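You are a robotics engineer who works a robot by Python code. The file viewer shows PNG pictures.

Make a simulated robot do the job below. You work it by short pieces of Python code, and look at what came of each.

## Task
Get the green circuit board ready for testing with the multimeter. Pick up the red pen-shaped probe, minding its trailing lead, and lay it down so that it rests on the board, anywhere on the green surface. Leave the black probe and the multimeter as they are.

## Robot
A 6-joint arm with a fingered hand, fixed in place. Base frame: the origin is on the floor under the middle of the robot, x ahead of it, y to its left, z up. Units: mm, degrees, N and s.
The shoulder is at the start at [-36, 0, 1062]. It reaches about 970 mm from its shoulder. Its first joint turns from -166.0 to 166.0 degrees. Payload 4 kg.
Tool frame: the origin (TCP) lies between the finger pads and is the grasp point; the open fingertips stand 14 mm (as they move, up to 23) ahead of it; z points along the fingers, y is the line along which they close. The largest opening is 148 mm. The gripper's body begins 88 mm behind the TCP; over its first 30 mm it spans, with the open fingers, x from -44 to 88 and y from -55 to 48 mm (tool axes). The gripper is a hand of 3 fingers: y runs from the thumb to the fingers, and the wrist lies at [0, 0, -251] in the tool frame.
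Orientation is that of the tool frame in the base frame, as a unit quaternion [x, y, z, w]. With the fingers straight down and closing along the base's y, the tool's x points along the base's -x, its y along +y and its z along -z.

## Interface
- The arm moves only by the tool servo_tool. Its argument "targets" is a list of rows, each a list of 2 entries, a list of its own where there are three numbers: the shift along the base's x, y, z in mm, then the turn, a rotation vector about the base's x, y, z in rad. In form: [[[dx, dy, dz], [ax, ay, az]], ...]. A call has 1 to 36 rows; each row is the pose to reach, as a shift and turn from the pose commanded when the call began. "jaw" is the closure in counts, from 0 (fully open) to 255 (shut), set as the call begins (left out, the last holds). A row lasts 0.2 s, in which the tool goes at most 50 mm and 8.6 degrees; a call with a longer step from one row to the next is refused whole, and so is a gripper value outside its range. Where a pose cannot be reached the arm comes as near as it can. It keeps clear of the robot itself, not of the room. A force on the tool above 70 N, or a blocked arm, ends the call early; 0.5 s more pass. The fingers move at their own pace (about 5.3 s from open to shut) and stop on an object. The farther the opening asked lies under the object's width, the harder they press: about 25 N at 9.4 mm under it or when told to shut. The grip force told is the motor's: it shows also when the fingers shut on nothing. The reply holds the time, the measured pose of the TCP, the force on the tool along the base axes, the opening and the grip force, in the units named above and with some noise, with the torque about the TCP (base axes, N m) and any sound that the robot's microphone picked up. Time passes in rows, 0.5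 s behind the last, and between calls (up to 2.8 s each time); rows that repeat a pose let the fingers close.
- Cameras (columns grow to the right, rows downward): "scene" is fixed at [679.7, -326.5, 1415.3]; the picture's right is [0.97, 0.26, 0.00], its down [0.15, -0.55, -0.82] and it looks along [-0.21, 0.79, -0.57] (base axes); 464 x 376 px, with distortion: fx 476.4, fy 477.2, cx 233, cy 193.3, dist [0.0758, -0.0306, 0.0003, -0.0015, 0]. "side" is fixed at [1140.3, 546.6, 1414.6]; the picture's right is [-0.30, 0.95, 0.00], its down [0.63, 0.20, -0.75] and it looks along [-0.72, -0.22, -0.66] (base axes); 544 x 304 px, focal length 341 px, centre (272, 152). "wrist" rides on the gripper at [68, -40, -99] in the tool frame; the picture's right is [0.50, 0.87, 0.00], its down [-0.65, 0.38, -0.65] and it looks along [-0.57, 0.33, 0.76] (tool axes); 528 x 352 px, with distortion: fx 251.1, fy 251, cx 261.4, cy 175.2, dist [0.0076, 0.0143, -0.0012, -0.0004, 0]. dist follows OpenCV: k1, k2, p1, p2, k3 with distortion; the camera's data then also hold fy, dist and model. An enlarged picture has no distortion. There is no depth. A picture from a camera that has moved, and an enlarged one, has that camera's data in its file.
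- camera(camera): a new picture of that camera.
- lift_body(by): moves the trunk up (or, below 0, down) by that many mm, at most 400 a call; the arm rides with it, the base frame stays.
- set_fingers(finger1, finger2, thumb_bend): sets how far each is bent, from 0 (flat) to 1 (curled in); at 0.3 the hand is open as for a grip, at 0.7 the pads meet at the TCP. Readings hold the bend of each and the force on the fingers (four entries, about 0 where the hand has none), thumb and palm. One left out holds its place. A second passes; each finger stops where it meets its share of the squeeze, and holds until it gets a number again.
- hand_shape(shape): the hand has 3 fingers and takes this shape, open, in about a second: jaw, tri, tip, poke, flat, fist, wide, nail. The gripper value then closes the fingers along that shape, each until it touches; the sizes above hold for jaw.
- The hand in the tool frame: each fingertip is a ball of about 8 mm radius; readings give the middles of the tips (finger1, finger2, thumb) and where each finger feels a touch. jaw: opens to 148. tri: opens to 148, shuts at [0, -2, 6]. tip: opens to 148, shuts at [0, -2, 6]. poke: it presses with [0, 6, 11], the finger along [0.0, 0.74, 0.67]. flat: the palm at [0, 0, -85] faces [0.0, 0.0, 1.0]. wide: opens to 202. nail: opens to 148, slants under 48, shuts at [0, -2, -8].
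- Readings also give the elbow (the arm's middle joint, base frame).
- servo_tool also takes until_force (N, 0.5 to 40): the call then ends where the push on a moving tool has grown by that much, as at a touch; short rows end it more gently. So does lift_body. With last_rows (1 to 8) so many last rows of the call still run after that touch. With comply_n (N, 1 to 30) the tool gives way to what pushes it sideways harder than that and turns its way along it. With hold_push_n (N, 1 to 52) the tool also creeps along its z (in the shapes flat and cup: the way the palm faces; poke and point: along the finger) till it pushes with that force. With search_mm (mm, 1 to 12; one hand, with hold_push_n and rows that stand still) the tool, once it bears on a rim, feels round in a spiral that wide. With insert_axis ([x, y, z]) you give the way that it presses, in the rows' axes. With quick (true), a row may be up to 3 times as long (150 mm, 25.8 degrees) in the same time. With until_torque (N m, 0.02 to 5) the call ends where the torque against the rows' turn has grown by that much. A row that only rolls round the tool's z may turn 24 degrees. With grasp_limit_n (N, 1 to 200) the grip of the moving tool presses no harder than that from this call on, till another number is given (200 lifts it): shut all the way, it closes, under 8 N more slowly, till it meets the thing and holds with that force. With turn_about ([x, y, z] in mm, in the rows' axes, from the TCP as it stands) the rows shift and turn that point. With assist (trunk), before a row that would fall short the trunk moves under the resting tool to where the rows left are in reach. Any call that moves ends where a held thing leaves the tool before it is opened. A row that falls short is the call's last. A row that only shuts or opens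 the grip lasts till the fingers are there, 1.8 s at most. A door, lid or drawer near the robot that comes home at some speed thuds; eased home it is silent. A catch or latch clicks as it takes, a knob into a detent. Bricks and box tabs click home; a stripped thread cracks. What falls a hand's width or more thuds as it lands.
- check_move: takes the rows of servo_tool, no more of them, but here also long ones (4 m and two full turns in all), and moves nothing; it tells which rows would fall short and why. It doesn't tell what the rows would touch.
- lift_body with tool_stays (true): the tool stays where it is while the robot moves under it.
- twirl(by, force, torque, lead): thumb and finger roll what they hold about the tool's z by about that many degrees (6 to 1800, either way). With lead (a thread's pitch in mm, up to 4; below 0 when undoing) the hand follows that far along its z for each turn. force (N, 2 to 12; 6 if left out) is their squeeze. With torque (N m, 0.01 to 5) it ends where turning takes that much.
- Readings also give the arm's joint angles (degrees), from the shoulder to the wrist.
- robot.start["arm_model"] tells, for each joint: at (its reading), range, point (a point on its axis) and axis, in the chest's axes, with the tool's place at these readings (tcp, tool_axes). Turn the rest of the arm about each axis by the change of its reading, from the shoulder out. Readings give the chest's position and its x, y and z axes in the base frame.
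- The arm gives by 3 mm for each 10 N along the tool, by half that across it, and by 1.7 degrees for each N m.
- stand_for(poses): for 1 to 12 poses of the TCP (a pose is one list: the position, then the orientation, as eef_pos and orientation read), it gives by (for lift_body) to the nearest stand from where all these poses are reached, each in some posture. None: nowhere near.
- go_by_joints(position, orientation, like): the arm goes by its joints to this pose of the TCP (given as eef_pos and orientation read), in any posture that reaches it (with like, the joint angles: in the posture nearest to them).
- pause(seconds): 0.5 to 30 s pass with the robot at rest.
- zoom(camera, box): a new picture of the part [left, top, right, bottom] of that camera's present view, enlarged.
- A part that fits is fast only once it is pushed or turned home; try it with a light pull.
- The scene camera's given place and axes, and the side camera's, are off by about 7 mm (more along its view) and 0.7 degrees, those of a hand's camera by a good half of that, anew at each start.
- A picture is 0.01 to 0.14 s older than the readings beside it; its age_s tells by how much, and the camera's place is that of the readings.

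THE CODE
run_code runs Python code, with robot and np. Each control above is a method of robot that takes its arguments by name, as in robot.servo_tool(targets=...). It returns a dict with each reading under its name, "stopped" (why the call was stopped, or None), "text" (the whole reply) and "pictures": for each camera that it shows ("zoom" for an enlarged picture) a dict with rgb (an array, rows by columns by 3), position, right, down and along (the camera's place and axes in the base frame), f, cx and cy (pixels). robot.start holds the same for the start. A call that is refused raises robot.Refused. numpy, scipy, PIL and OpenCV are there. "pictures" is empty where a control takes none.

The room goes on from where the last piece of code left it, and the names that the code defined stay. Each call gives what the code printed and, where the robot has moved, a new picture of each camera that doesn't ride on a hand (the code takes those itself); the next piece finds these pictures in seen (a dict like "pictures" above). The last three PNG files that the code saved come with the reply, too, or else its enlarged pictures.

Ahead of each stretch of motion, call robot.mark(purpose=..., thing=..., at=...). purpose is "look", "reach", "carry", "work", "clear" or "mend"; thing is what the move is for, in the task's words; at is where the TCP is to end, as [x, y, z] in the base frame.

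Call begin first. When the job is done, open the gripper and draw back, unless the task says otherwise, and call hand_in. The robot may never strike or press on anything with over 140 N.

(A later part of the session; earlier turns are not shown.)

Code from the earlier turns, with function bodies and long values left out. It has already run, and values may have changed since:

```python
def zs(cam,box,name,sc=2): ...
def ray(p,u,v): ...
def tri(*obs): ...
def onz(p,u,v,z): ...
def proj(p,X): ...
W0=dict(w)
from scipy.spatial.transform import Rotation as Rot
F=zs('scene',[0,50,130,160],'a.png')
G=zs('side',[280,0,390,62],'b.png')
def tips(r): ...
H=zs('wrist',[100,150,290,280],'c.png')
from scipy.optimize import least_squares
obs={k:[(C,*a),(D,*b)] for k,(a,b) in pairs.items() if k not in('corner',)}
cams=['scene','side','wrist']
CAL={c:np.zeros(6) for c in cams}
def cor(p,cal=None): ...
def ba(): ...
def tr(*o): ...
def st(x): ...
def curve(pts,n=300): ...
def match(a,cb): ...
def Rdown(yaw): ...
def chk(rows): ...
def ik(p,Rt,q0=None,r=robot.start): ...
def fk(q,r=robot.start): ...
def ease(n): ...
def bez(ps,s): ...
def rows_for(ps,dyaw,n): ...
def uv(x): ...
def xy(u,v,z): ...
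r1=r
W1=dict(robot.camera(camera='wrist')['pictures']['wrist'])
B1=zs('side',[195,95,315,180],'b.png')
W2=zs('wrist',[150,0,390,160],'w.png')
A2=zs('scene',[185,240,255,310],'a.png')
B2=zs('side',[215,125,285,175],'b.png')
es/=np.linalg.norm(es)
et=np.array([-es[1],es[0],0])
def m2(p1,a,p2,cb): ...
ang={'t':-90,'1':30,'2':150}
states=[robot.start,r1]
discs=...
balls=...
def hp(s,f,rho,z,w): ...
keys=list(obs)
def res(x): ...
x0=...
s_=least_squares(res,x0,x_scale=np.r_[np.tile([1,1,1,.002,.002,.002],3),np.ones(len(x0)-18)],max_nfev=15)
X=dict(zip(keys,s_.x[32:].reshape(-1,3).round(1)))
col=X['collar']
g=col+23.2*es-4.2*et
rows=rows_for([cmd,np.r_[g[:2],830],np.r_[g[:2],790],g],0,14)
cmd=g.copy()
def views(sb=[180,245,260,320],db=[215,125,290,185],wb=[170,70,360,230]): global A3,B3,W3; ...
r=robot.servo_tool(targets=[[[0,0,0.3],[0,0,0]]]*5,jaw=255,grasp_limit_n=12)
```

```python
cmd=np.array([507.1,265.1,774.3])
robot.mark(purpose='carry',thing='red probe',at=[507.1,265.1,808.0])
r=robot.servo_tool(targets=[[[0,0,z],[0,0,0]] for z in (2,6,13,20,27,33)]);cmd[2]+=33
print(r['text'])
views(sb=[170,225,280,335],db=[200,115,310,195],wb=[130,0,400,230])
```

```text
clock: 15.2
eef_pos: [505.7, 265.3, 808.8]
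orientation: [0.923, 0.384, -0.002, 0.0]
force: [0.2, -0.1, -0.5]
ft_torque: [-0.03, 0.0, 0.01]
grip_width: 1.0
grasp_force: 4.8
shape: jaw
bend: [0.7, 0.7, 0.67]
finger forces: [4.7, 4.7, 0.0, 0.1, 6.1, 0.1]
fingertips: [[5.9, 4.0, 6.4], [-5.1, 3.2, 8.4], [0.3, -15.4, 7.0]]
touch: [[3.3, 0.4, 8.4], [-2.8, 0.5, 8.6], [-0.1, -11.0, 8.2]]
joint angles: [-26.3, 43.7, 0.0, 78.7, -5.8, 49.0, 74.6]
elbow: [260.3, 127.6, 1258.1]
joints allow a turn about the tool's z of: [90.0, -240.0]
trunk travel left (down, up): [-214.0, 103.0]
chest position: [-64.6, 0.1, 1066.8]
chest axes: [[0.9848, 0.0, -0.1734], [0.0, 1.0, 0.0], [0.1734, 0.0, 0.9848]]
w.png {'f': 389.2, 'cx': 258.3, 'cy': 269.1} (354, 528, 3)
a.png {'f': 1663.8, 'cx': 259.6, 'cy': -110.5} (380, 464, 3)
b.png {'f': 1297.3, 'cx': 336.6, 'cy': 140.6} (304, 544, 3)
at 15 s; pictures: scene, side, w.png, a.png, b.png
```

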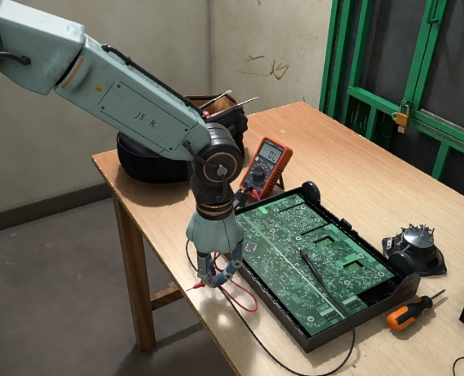

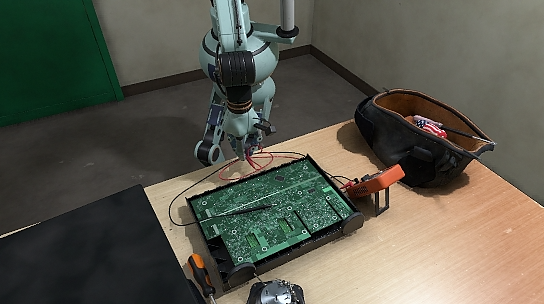

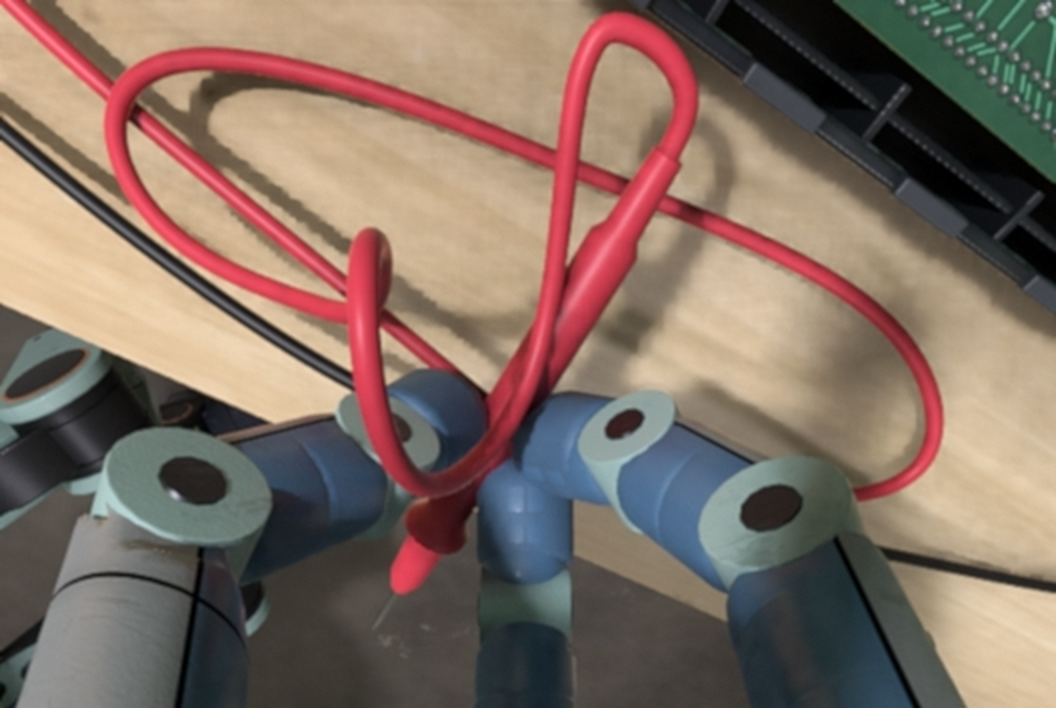

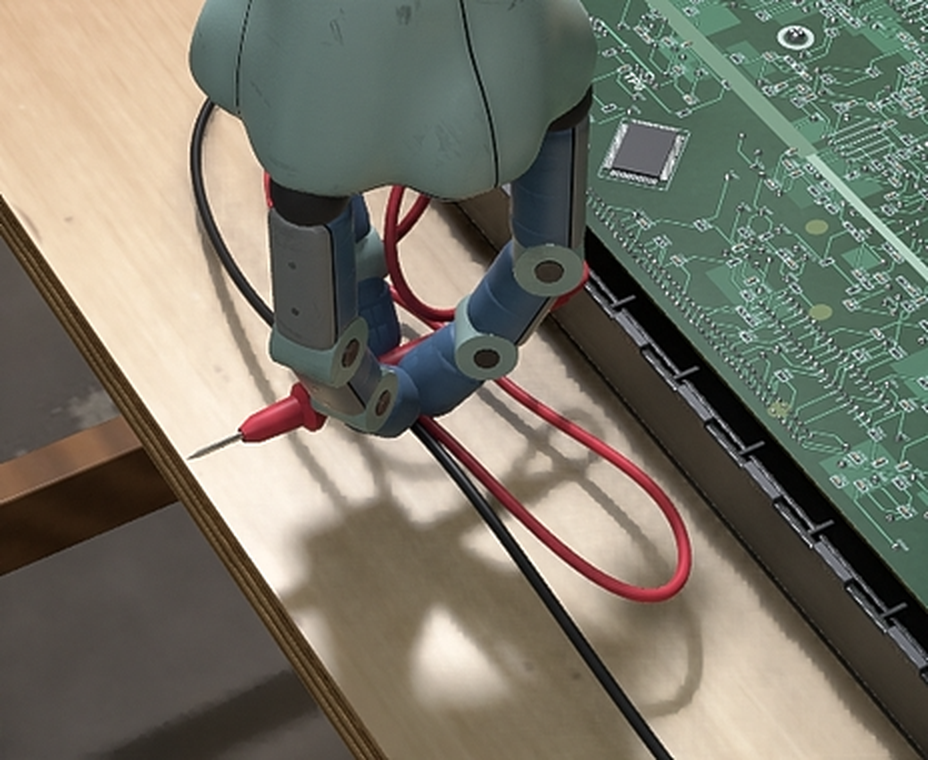

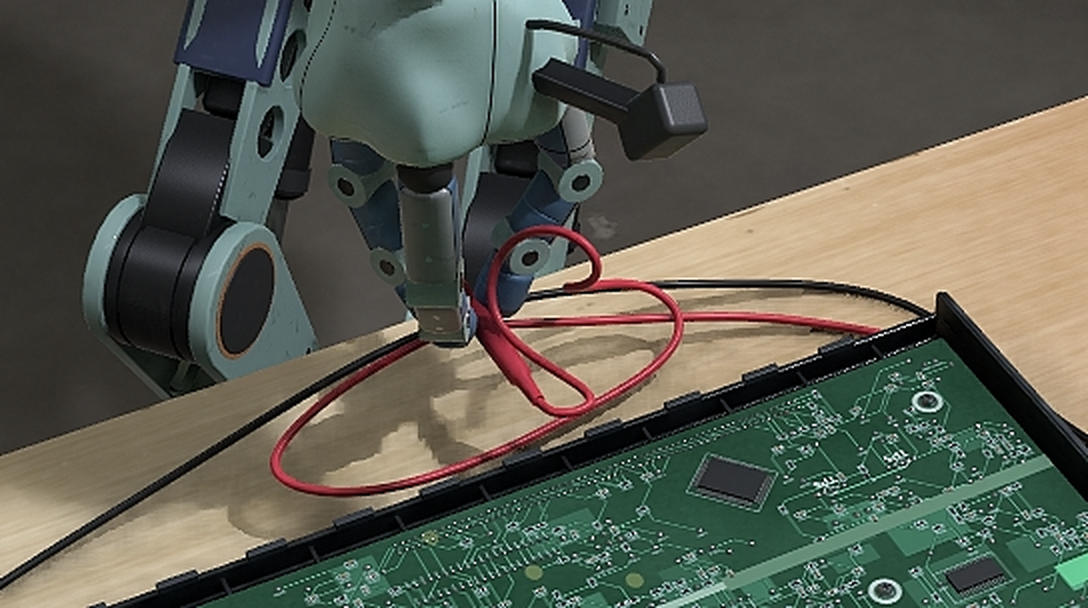

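```python
robot.mark(purpose='mend',thing='red probe',at=[507.1,265.1,775.5])
r=robot.servo_tool(targets=[[[0,0,-z],[0,0,0]] for z in (4,12,20,26,30,32,33)]);cmd[2]-=33
print(r['text'])
r=robot.servo_tool(targets=[[[0,0,0],[0,0,0]]]*2,jaw=244)
print(r['text'])
views()
```

```text
clock: 16.7
eef_pos: [507.6, 265.7, 777.8]
orientation: [0.923, 0.385, -0.001, 0.0]
force: [-1.5, -0.5, 4.3]
ft_torque: [0.05, 0.02, 0.01]
grip_width: 1.0
grasp_force: 5.0
shape: jaw
bend: [0.7, 0.7, 0.67]
finger forces: [0.1, 0.0, 0.0, 0.1, 7.3, 0.1]
fingertips: [[5.9, 4.0, 6.4], [-6.1, 3.8, 7.6], [0.3, -15.4, 7.0]]
touch: [-, -, [-0.1, -10.7, 9.8]]
joint angles: [-26.1, 46.8, 0.0, 78.3, -5.9, 46.2, 74.7]
elbow: [267.3, 131.9, 1241.4]
joints allow a turn about the tool's z of: [90.0, -240.0]
trunk travel left (down, up): [-214.0, 103.0]
chest position: [-64.9, -0.1, 1066.8]
chest axes: [[0.9849, 0.0, -0.1731], [0.0, 1.0, 0.0002], [0.1731, -0.0002, 0.9849]]
clock: 18.4
eef_pos: [507.4, 265.7, 778.1]
orientation: [0.923, 0.384, -0.002, 0.0]
force: [-0.7, 0.9, 0.0]
mean force: [-0.49, 0.07, 1.14]
ft_torque: [-0.01, -0.02, 0.02]
grip_width: 7.3
grasp_force: 0.1
shape: jaw
bend: [0.68, 0.68, 0.68]
finger forces: [1.7, 1.7, 0.0, 0.1, 3.1, 0.0]
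fingertips: [[9.1, 6.5, 6.5], [-10.1, 6.6, 5.7], [-0.2, -11.8, 6.8]]
touch: [[8.8, 0.8, 9.1], [-10.0, 0.9, 9.0], [0.4, -7.4, 10.2]]
joint angles: [-26.1, 46.7, 0.0, 78.4, -6.0, 46.3, 74.7]
elbow: [267.3, 131.9, 1241.4]
joints allow a turn about the tool's z of: [90.0, -240.0]
trunk travel left (down, up): [-214.0, 103.0]
chest position: [-64.7, 0.1, 1066.8]
chest axes: [[0.9849, 0.0, -0.1734], [0.0, 1.0, 0.0], [0.1734, 0.0, 0.9849]]
w.png {'f': 556.8, 'cx': 255.9, 'cy': 232.5} (354, 528, 3)
a.png {'f': 2437.4, 'cx': 298.2, 'cy': -263.6} (380, 464, 3)
b.png {'f': 1729.7, 'cx': 370.8, 'cy': 136.8} (304, 544, 3)
at 18 s; pictures: scene, side, w.png, a.png, b.png
```

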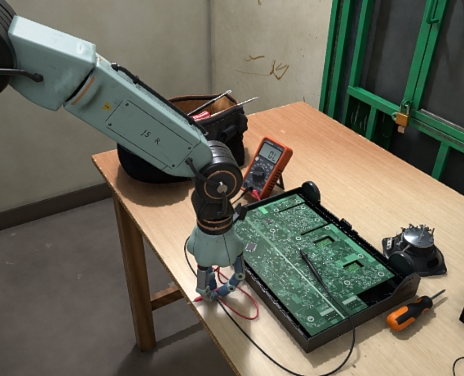

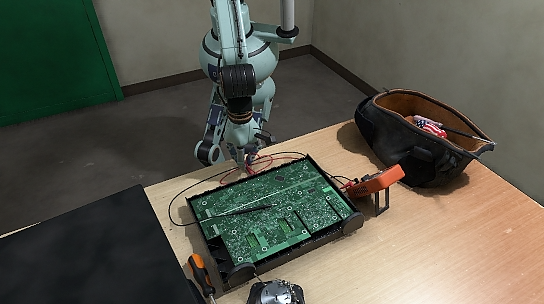

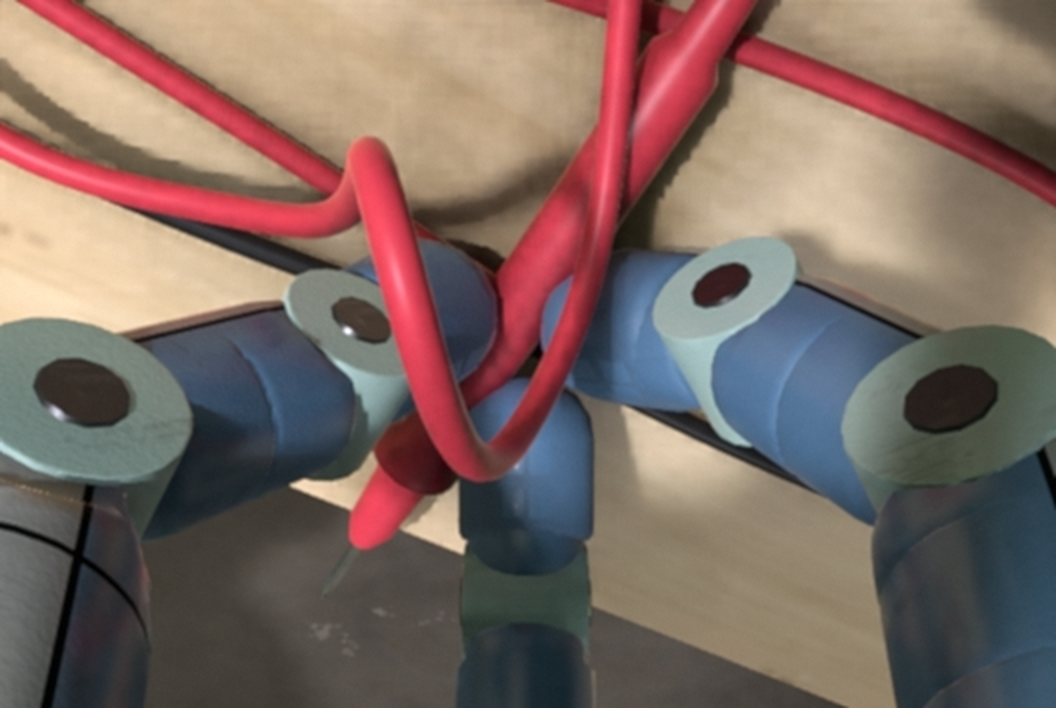

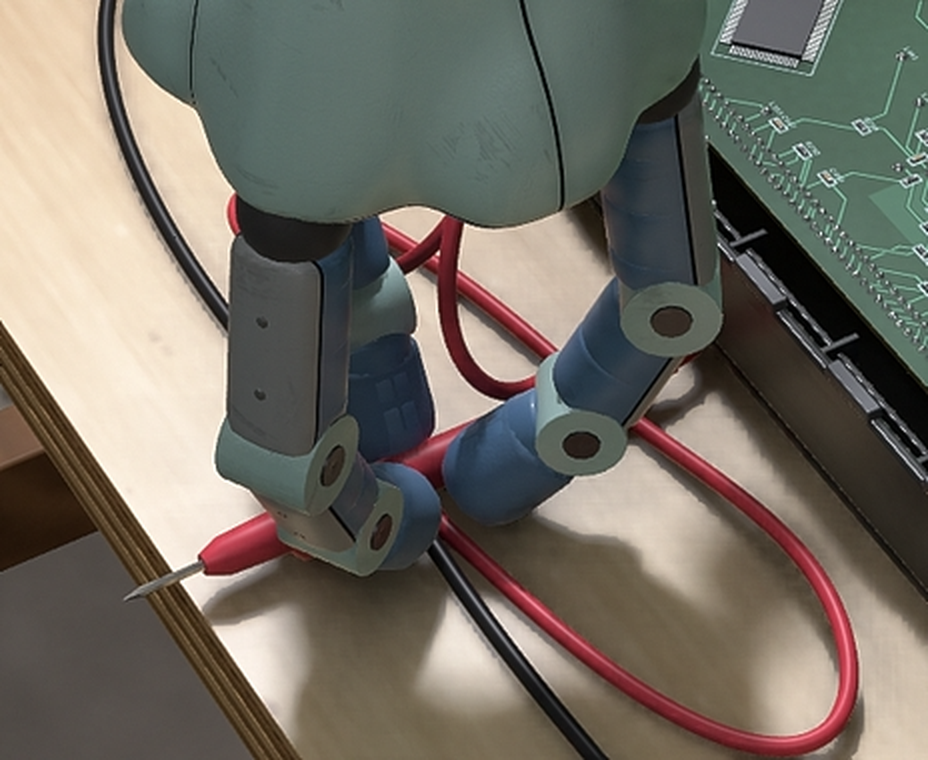

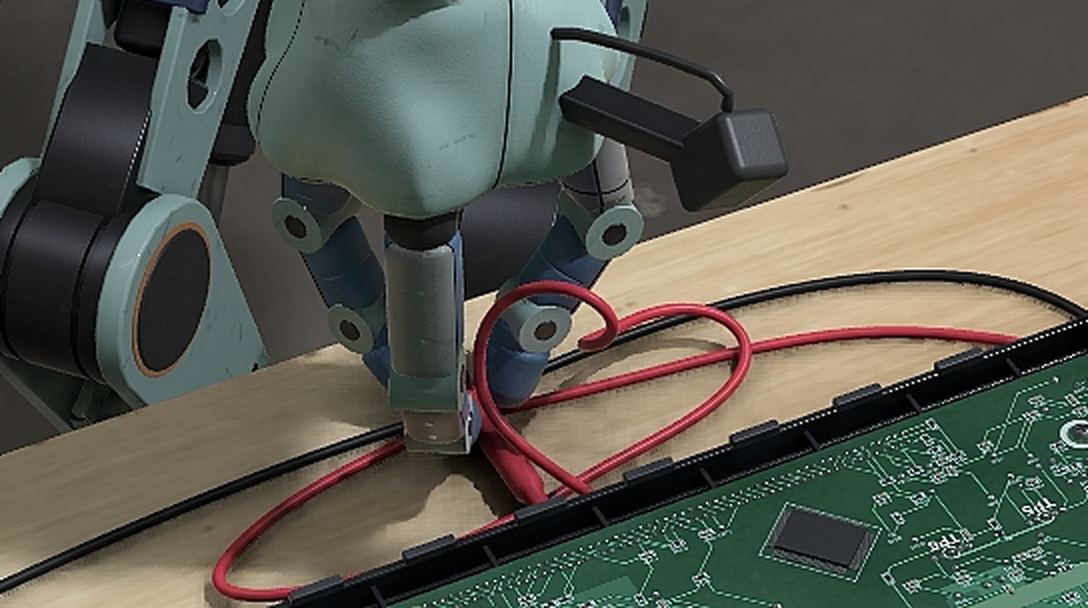

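```python
def tool(x,r): return Rot.from_quat(r['orientation']).inv().apply(np.array(x)-r['eef_pos']).round(1)
for n,o in {'tip':[(W3,322,596),(A3,123,600)],'nose':[(W3,360,543),(A3,203,565)],'bend':[(W3,686,60),(B3,525,484)]}.items():
    x,e=tr(*o);print(n,x,e,tool(x,r))
for n,pts in {'black':[(440,560),(470,605),(520,670)],'red':[(455,538),(490,572),(540,622)]}.items():
    print(n,[tool(onz(cor(A3),*p,760.5),r).tolist() for p in pts])
for n,pts in {'black':[(310,265),(220,235)],'red':[(480,262),(330,183),(200,108)]}.items():
    print(n,[tool(onz(cor(W3),*p,760.5),r).tolist() for p in pts])
A4=zs('scene',[200,278,240,311],'a.png');A4['cam']='scene'
W4=zs('wrist',[220,115,310,185],'w.png');W4['cam']='wrist'
B4=zs('side',[235,152,275,176],'b.png');B4['cam']='side'
```

```text
tip [464.9 225.5 765.9] [0.4, 0.4] [-58.4  -1.8  12.4]
nose [475.7 236.1 766.8] [0.1, 0.1] [-43.3  -1.6  11.5]
bend [534.2 295.8 767.8] [0.2, 0.2] [40.3 -2.2 10.2]
black [[-4.1, 13.5, 17.6], [-4.7, 25.2, 17.6], [-4.5, 42.3, 17.6]]
red [[0.7, 10.4, 17.6], [2.1, 20.4, 17.6], [4.0, 34.8, 17.5]]
black [[-6.9, -26.1, 17.7], [-8.4, -37.6, 17.7]]
red [[4.3, -7.5, 17.6], [4.9, -28.5, 17.6], [6.1, -45.3, 17.6]]
a.png {'f': 5543.3, 'cx': 382.2, 'cy': -980.5} (380, 464, 3)
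w.png {'f': 1270.8, 'cx': 245.6, 'cy': 304.3} (354, 528, 3)
b.png {'f': 4324.3, 'cx': 487.3, 'cy': 0.0} (304, 544, 3)
at 18 s; pictures: a.png, w.png, b.png
```

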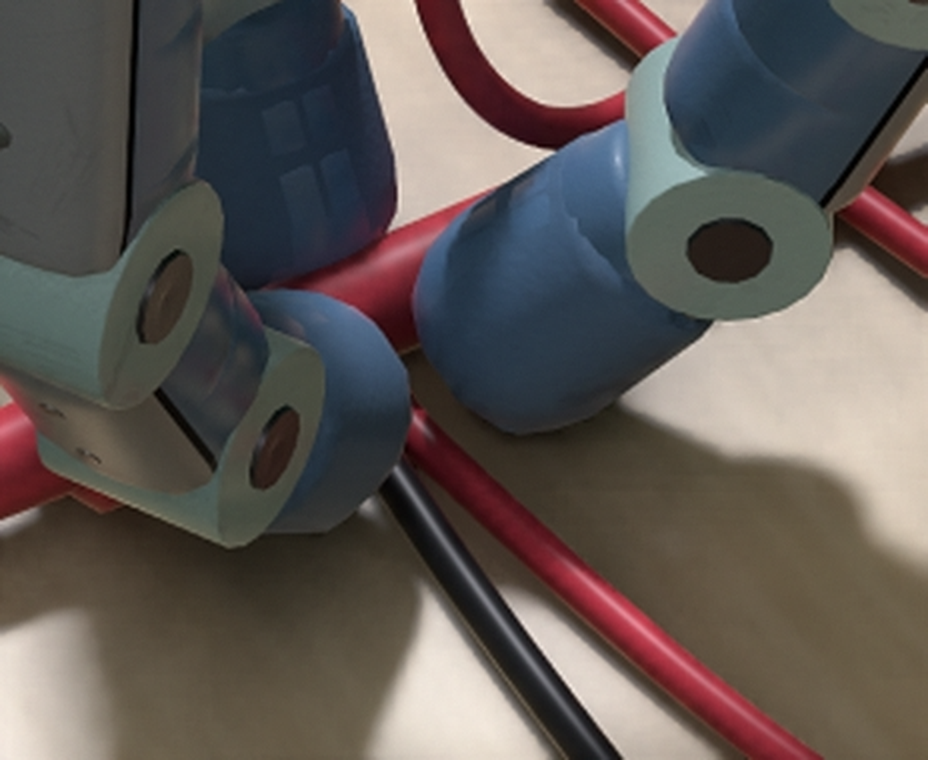

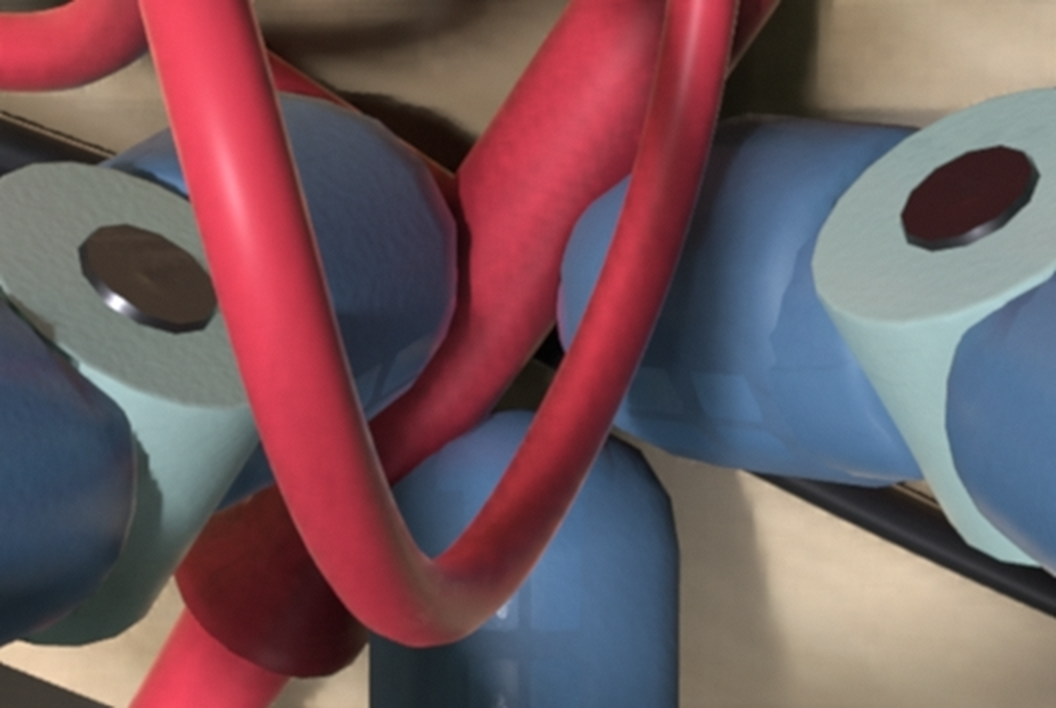

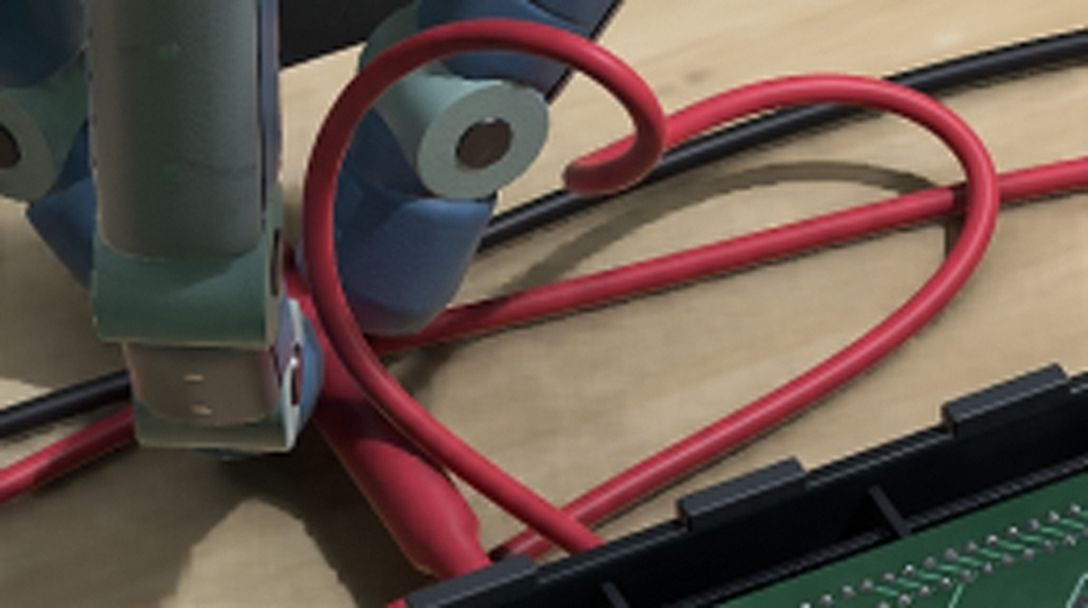

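```python
robot.mark(purpose='carry',thing='red probe',at=[507.1,265.1,810.0])
r=robot.servo_tool(targets=[[[0,0,z],[0,0,0]] for z in (2,6,13,20,27,33)]);cmd=np.array([507.1,265.3,809.0])
print(r['text'])
views(sb=[170,225,280,335],db=[200,115,310,195],wb=[130,0,400,230])
```

```text
clock: 20.2
eef_pos: [507.8, 264.1, 809.0]
orientation: [0.923, 0.385, -0.002, 0.0]
force: [-0.5, 0.0, 0.5]
ft_torque: [0.03, 0.04, 0.0]
grip_width: 5.6
grasp_force: 0.1
shape: jaw
bend: [0.68, 0.68, 0.68]
finger forces: [1.7, 1.7, 0.0, 0.0, 2.9, 0.1]
fingertips: [[11.4, 4.9, 7.3], [-10.1, 4.1, 6.8], [0.4, -9.7, 5.1]]
touch: [[11.0, -0.3, 13.1], [-10.4, -0.5, 13.1], [-0.2, -5.2, 10.1]]
joint angles: [-26.3, 43.7, 0.0, 78.8, -5.8, 49.0, 74.6]
elbow: [258.9, 125.6, 1257.2]
joints allow a turn about the tool's z of: [90.0, -240.0]
trunk travel left (down, up): [-214.0, 103.0]
chest position: [-64.6, 0.1, 1066.8]
chest axes: [[0.9848, 0.0, -0.1735], [0.0, 1.0, 0.0], [0.1735, 0.0, 0.9848]]
w.png {'f': 389.2, 'cx': 258.3, 'cy': 269.1} (354, 528, 3)
a.png {'f': 1663.8, 'cx': 259.6, 'cy': -110.5} (380, 464, 3)
b.png {'f': 1297.3, 'cx': 336.6, 'cy': 140.6} (304, 544, 3)
at 20 s; pictures: scene, side, w.png, a.png, b.png
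```

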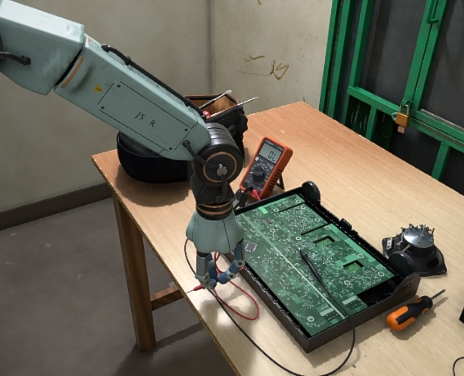

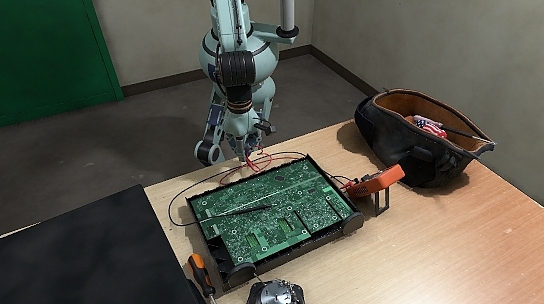

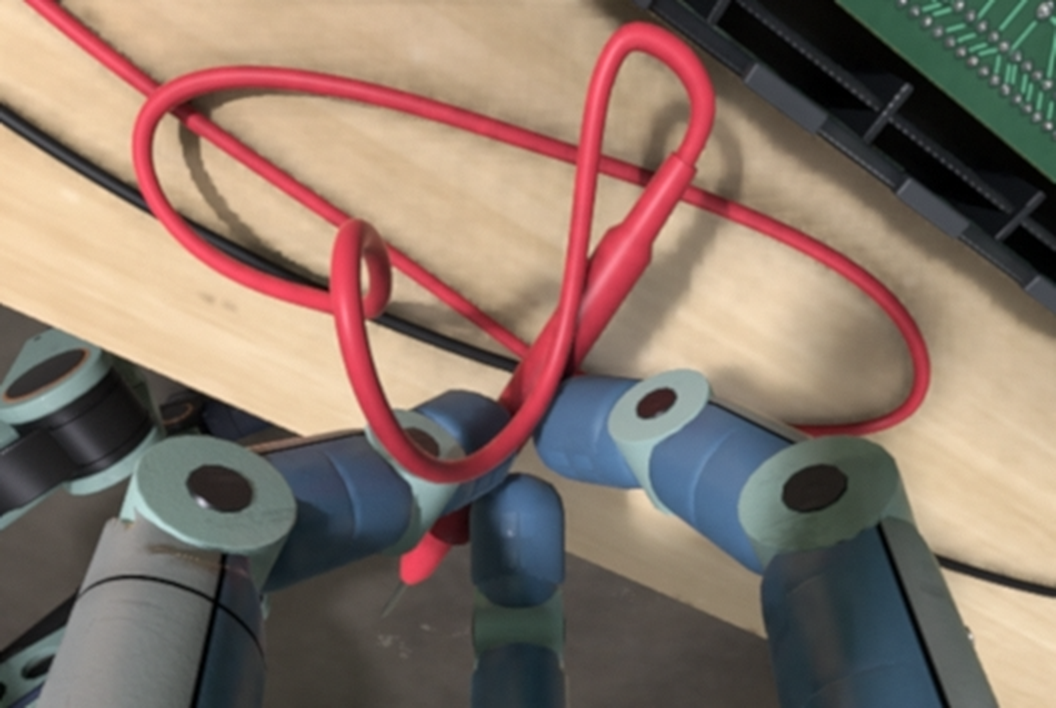

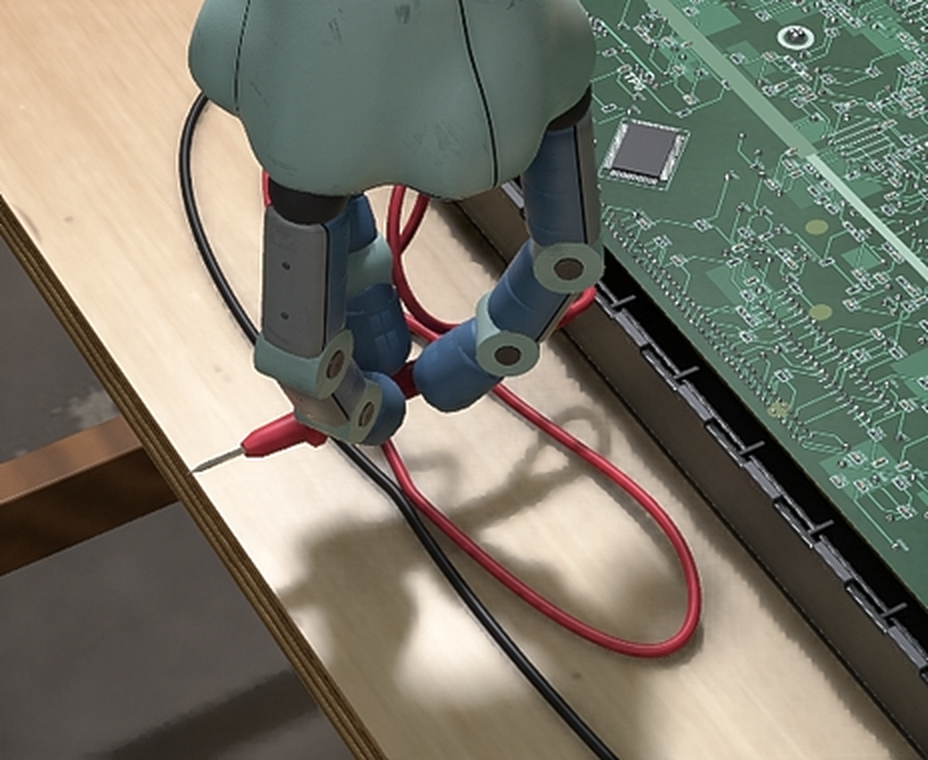

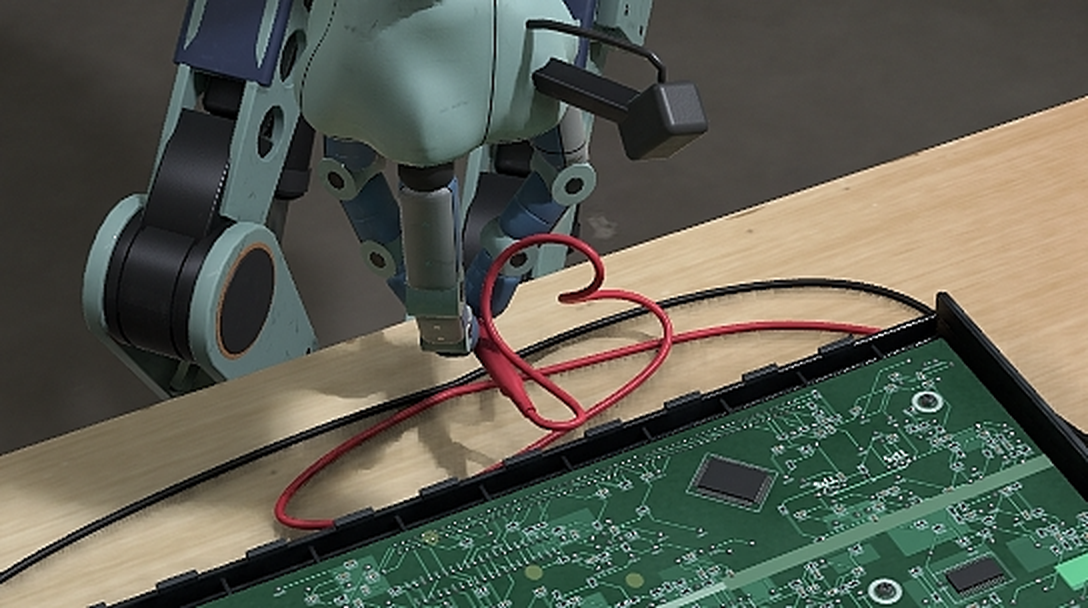

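```python
for n,o in {'tip':[(W3,380,616),(A3,191,472)],'nose':[(W3,411,579),(A3,245,450)],'rear':[(W3,684,163),(B3,529,411)]}.items():
    x,e=tr(*o);print(n,x,e,tool(x,r))
q=robot.camera(camera='wrist');print(q['text']);print(q.keys())
A4=zs('scene',[185,262,245,311],'a.png');A4['cam']='scene'
W4=zs('wrist',[130,0,400,230],'w.png');W4['cam']='wrist'
B4=zs('side',[230,145,280,176],'b.png');B4['cam']='side'
```

```text
tip [463.9 226.  793.9] [0.6, 0.6] [-57.9  -4.4  15.3]
nose [474.9 235.8 794.6] [0.5, 0.5] [-43.2  -3.4  14.6]
rear [541.9 305.3 792.2] [1.0, 1.0] [53.3 -4.7 16.6]
taken
dict_keys(['stopped', 'text', 'taken', 'pictures'])
a.png {'f': 3695.7, 'cx': 370.9, 'cy': -528.8} (380, 464, 3)
w.png {'f': 389.2, 'cx': 258.3, 'cy': 269.1} (354, 528, 3)
b.png {'f': 3347.8, 'cx': 438.7, 'cy': 68.6} (304, 544, 3)
at 20 s; pictures: a.png, w.png, b.png
```

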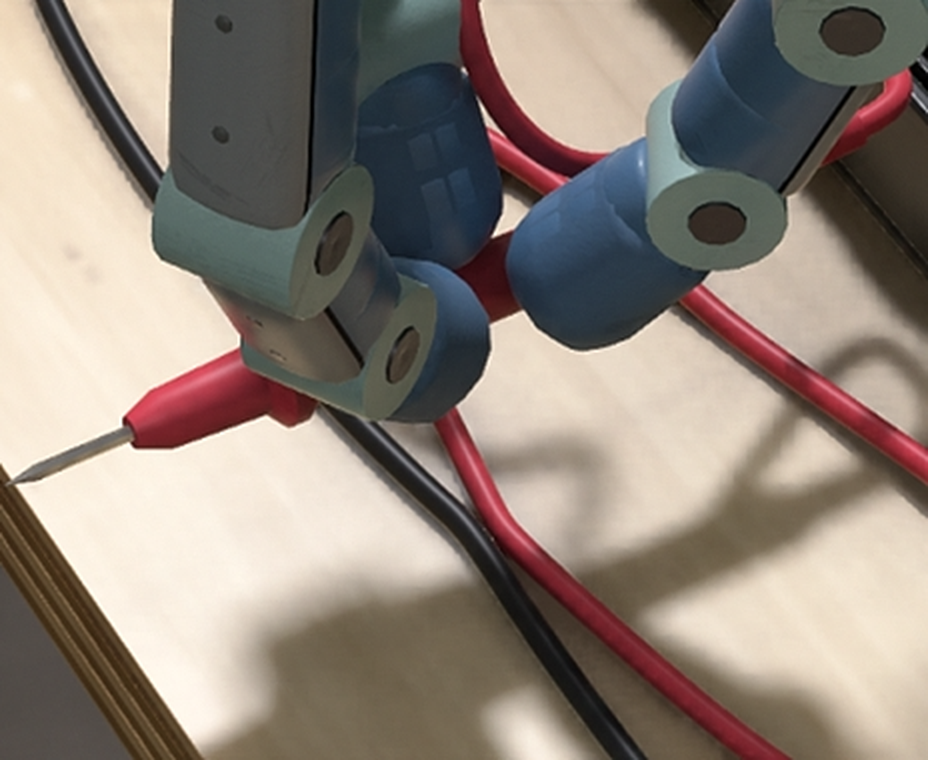

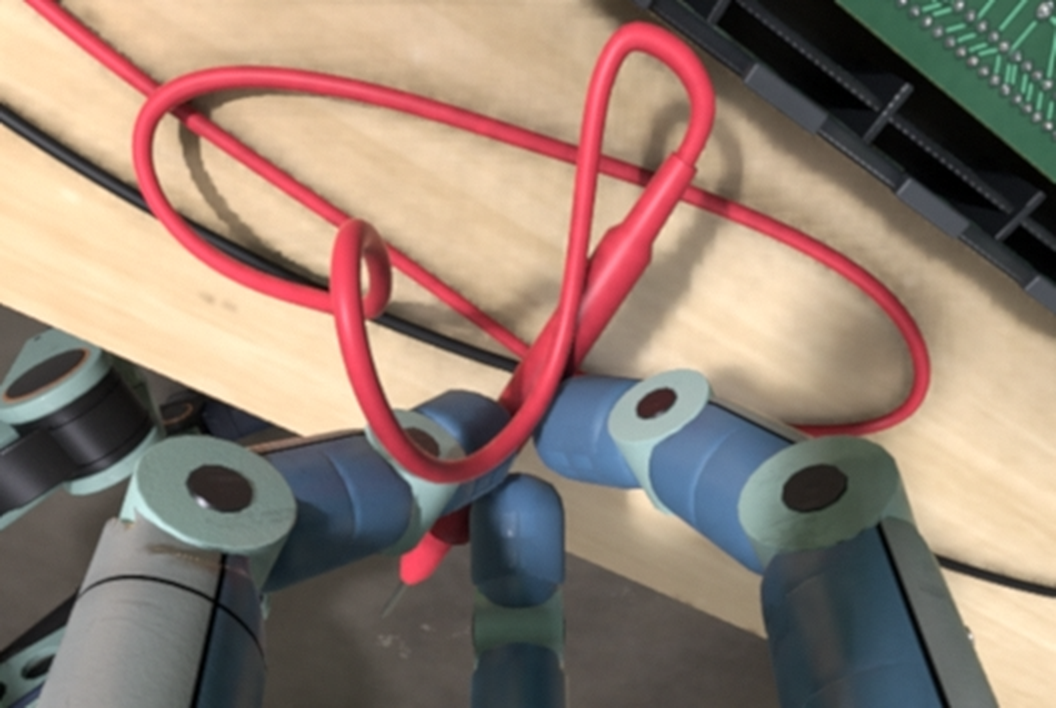

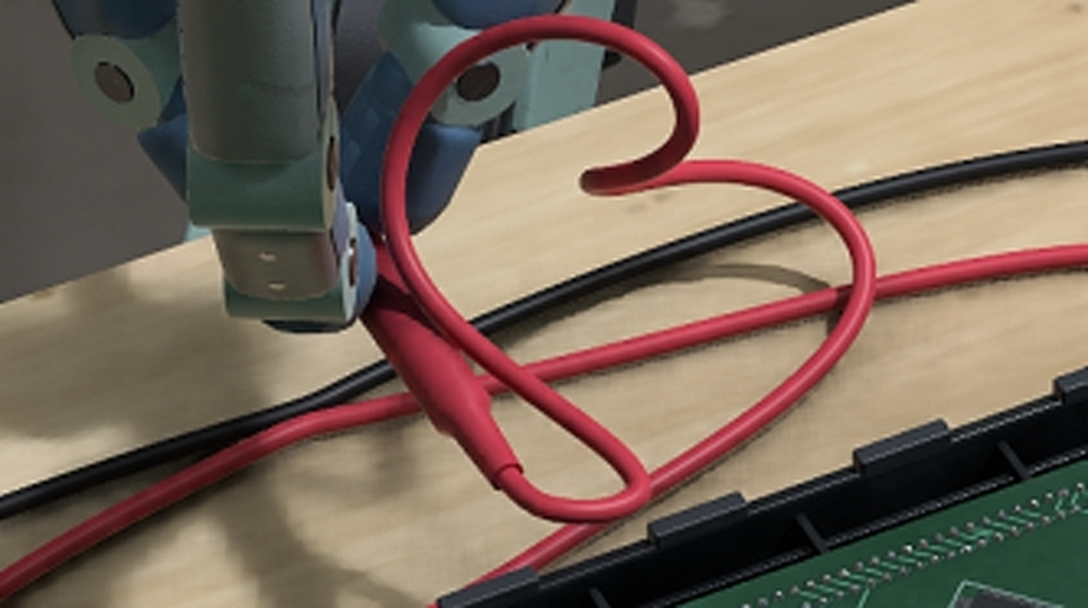

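```python
for cam,d in ((W4,{'black':[(60,147),(120,184),(290,280),(420,335),(470,352),(510,364)],'red1':[(230,147),(320,207),(430,283),(490,327),(520,348)]}),
              (A4,{'black':[(360,432),(410,478),(460,520),(500,570),(560,655),(620,735)],'red1':[(452,425),(478,485),(505,535),(560,583),(650,655)]}),
              (B4,{'black':[(1000,167),(900,188),(750,230),(620,275),(520,312),(370,378),(300,405),(200,436),(100,468)],'red1':[(1000,266),(780,308),(650,342),(560,364),(400,407),(310,422),(200,472),(100,525)]})):
    for n,pts in d.items(): print(cam['cam'],n,[tool(onz(cor(cam),*p,761),r)[:2].tolist() for p in pts])
cb=curve([(480,575),(560,535),(660,480),(760,420),(830,350),(862,290),(850,225),(790,182),(720,170),(660,178)])
def m3(p1,a,p2,cb):
    o1,d1=ray(p1,*a);e=[]
    for b in cb:
        o2,d2=ray(p2,*b);n=np.cross(d1,d2);e.append((o2-o1)@n/np.linalg.norm(n))
    e=np.array(e);return [tri((p1,*a),(p2,*cb[i]))[0] for i in np.where(e[1:]*e[:-1]<0)[0]]
for a in [(720,205),(630,172),(520,135),(420,103),(320,83),(220,78),(150,125),(170,215),(250,277)]:
    print(a,[(tool(x,r)[:2].tolist(),x[2]) for x in m3(cor(W4),a,cor(B4),cb)])
```

```text
wrist black [[-6.4, -95.2], [-7.6, -84.3], [-9.6, -50.3], [-7.4, -22.0], [-5.6, -10.8], [-3.8, -1.8]]
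wrist red1 [[9.1, -68.1], [7.2, -50.1], [4.0, -25.2], [1.6, -9.8], [0.7, -1.8]]
scene black [[-6.1, -17.9], [-4.4, -8.4], [-2.6, 0.4], [-2.3, 9.5], [-2.7, 24.3], [-2.7, 38.1]]
scene red1 [[3.9, -13.3], [2.0, -3.4], [0.9, 5.0], [2.8, 14.8], [6.3, 29.6]]
side black [[-0.8, -110.6], [-3.4, -95.2], [-5.3, -71.4], [-5.2, -50.2], [-4.7, -34.0], [-1.8, -9.0], [-1.2, 2.2], [-1.9, 17.3], [-2.3, 32.4]]
side red1 [[18.5, -100.2], [11.8, -67.8], [9.7, -47.8], [8.0, -34.4], [5.7, -10.3], [2.6, 2.3], [4.9, 20.2], [8.3, 36.7]]
(720, 205) []
(630, 172) []
(520, 135) [([36.8, -22.7], np.float64(758.5)), ([52.5, -32.2], np.float64(833.2))]
(420, 103) [([32.1, -40.8], np.float64(757.4)), ([48.7, -41.7], np.float64(827.1))]
(320, 83) [([25.3, -58.0], np.float64(754.5)), ([42.4, -52.1], np.float64(816.7))]
(220, 78) [([17.5, -73.7], np.float64(756.0)), ([31.2, -65.6], np.float64(797.9))]
(150, 125) [([-4.3, -87.7], np.float64(737.3)), ([10.6, -78.7], np.float64(773.2))]
(170, 215) [([-57.0, -94.5], np.float64(665.7)), ([-1.8, -72.0], np.float64(774.3))]
(250, 277) [([-84.8, -70.6], np.float64(626.6))]
at 20 s; pictures: none, as the robot has not moved
```

```python
tgt=cmd+30*et;tgt[2]=783.0
robot.mark(purpose='mend',thing='red probe',at=[float(tgt[0]),float(tgt[1]),774.5])
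r=robot.servo_tool(targets=rows_for([cmd,np.r_[tgt[:2],798],tgt],0,8));cmd=tgt.copy()
print(r['text'])
views(sb=[170,230,250,305],db=[225,120,300,180])
```

```text
clock: 22.3
eef_pos: [486.5, 285.3, 785.0]
orientation: [0.923, 0.384, 0.0, 0.0]
force: [-0.9, -1.9, 8.1]
ft_torque: [-0.02, -0.04, 0.0]
grip_width: 5.4
grasp_force: 0.1
shape: jaw
bend: [0.7, 0.7, 0.69]
finger forces: [3.9, 3.1, 0.0, 0.1, 0.0, 0.0]
fingertips: [[7.3, 5.6, 4.8], [-8.0, 5.3, 4.3], [0.6, -10.8, 6.1]]
touch: [[6.5, 3.7, 13.6], [-4.9, 6.9, 13.7], -]
joint angles: [-28.9, 45.0, 0.0, 81.1, -6.8, 45.4, 78.1]
elbow: [258.2, 141.0, 1254.7]
joints allow a turn about the tool's z of: [90.0, -250.0]
trunk travel left (down, up): [-214.0, 103.0]
chest position: [-65.1, -0.2, 1066.8]
chest axes: [[0.9849, 0.0001, -0.173], [0.0, 1.0, 0.0003], [0.173, -0.0003, 0.9849]]
w.png {'f': 556.8, 'cx': 255.9, 'cy': 232.5} (354, 528, 3)
a.png {'f': 2432.1, 'cx': 348.8, 'cy': -186.9} (380, 464, 3)
b.png {'f': 1729.7, 'cx': 320.1, 'cy': 162.1} (304, 544, 3)
at 22 s; pictures: scene, side, w.png, a.png, b.png
```

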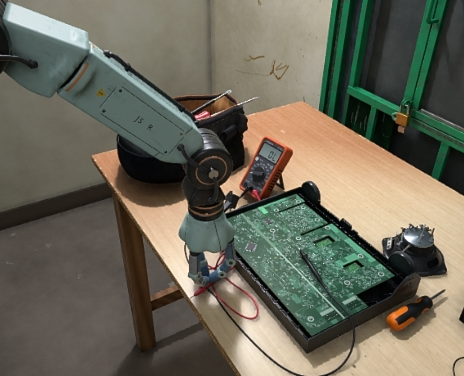

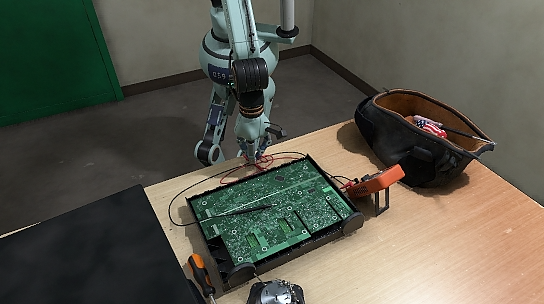

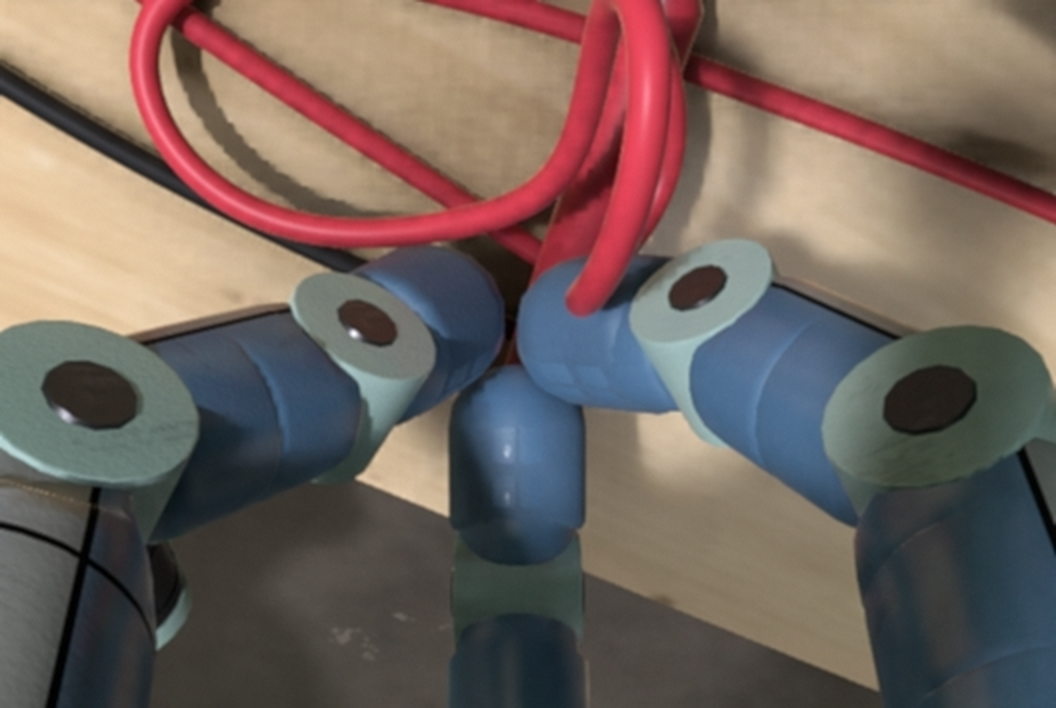

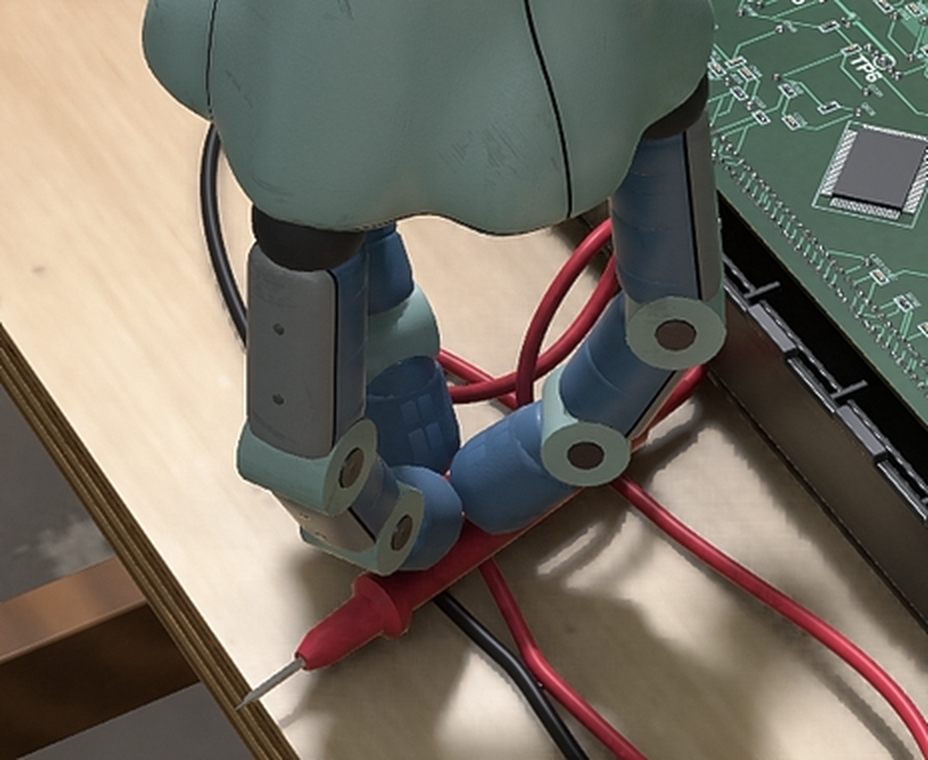

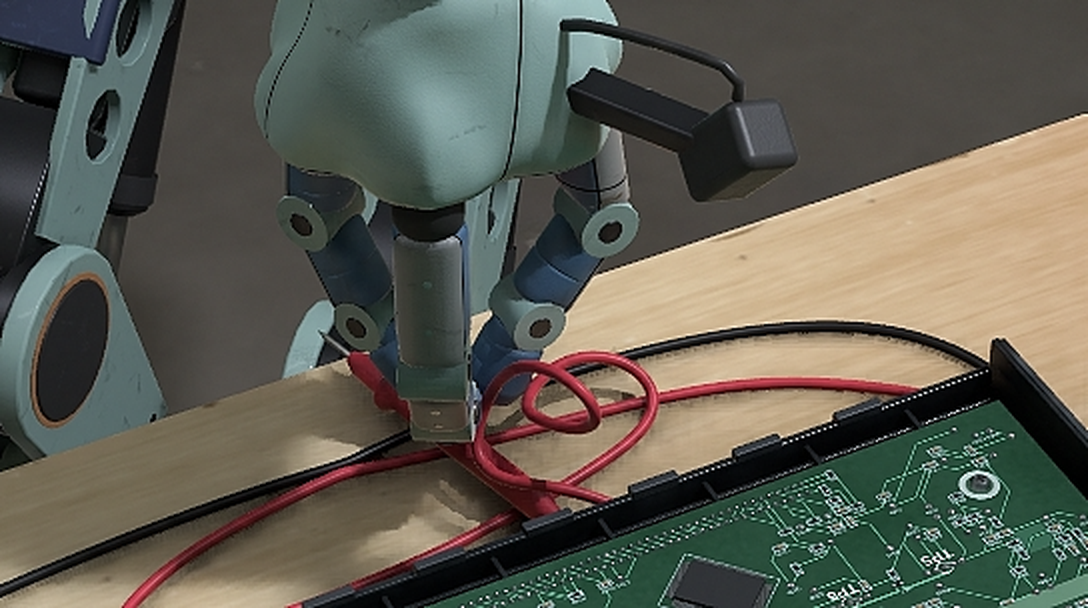

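```python
W4=zs('wrist',[150,0,390,160],'w.png');W4['cam']='wrist'
for n,o in {'tip':[(B3,316,329),(A3,235,709)],'nose':[(B3,353,355),(A3,302,660)]}.items():
    x,e=tr(*o);print(n,x,e,tool(x,r))
for a in [(302,660),(382,606),(470,549),(560,487)]: x=onz(cor(A3),*a,766.3);print(x,tool(x,r))
B4=zs('side',[232,148,284,176],'b.png');B4['cam']='side'
```

```text
w.png {'f': 553.9, 'cx': 245.0, 'cy': 385.1} (354, 528, 3)
tip [462.8 235.8 765.2] [0.0, 0.0] [-51.8  18.1  19.8]
nose [470.4 250.  765.2] [0.3, 0.3] [-36.4  13.5  19.8]
[471.  248.7 766.3] [-36.9  14.8  18.7]
[480.9 264.7 766.3] [-18.6  10.5  18.7]
[492.2 282.2 766.3] [ 1.8  6.2 18.7]
[503.8 301.4 766.3] [23.6  0.9 18.7]
b.png {'f': 3571.5, 'cx': 418.5, 'cy': 47.4} (304, 544, 3)
at 22 s; pictures: w.png, b.png
```

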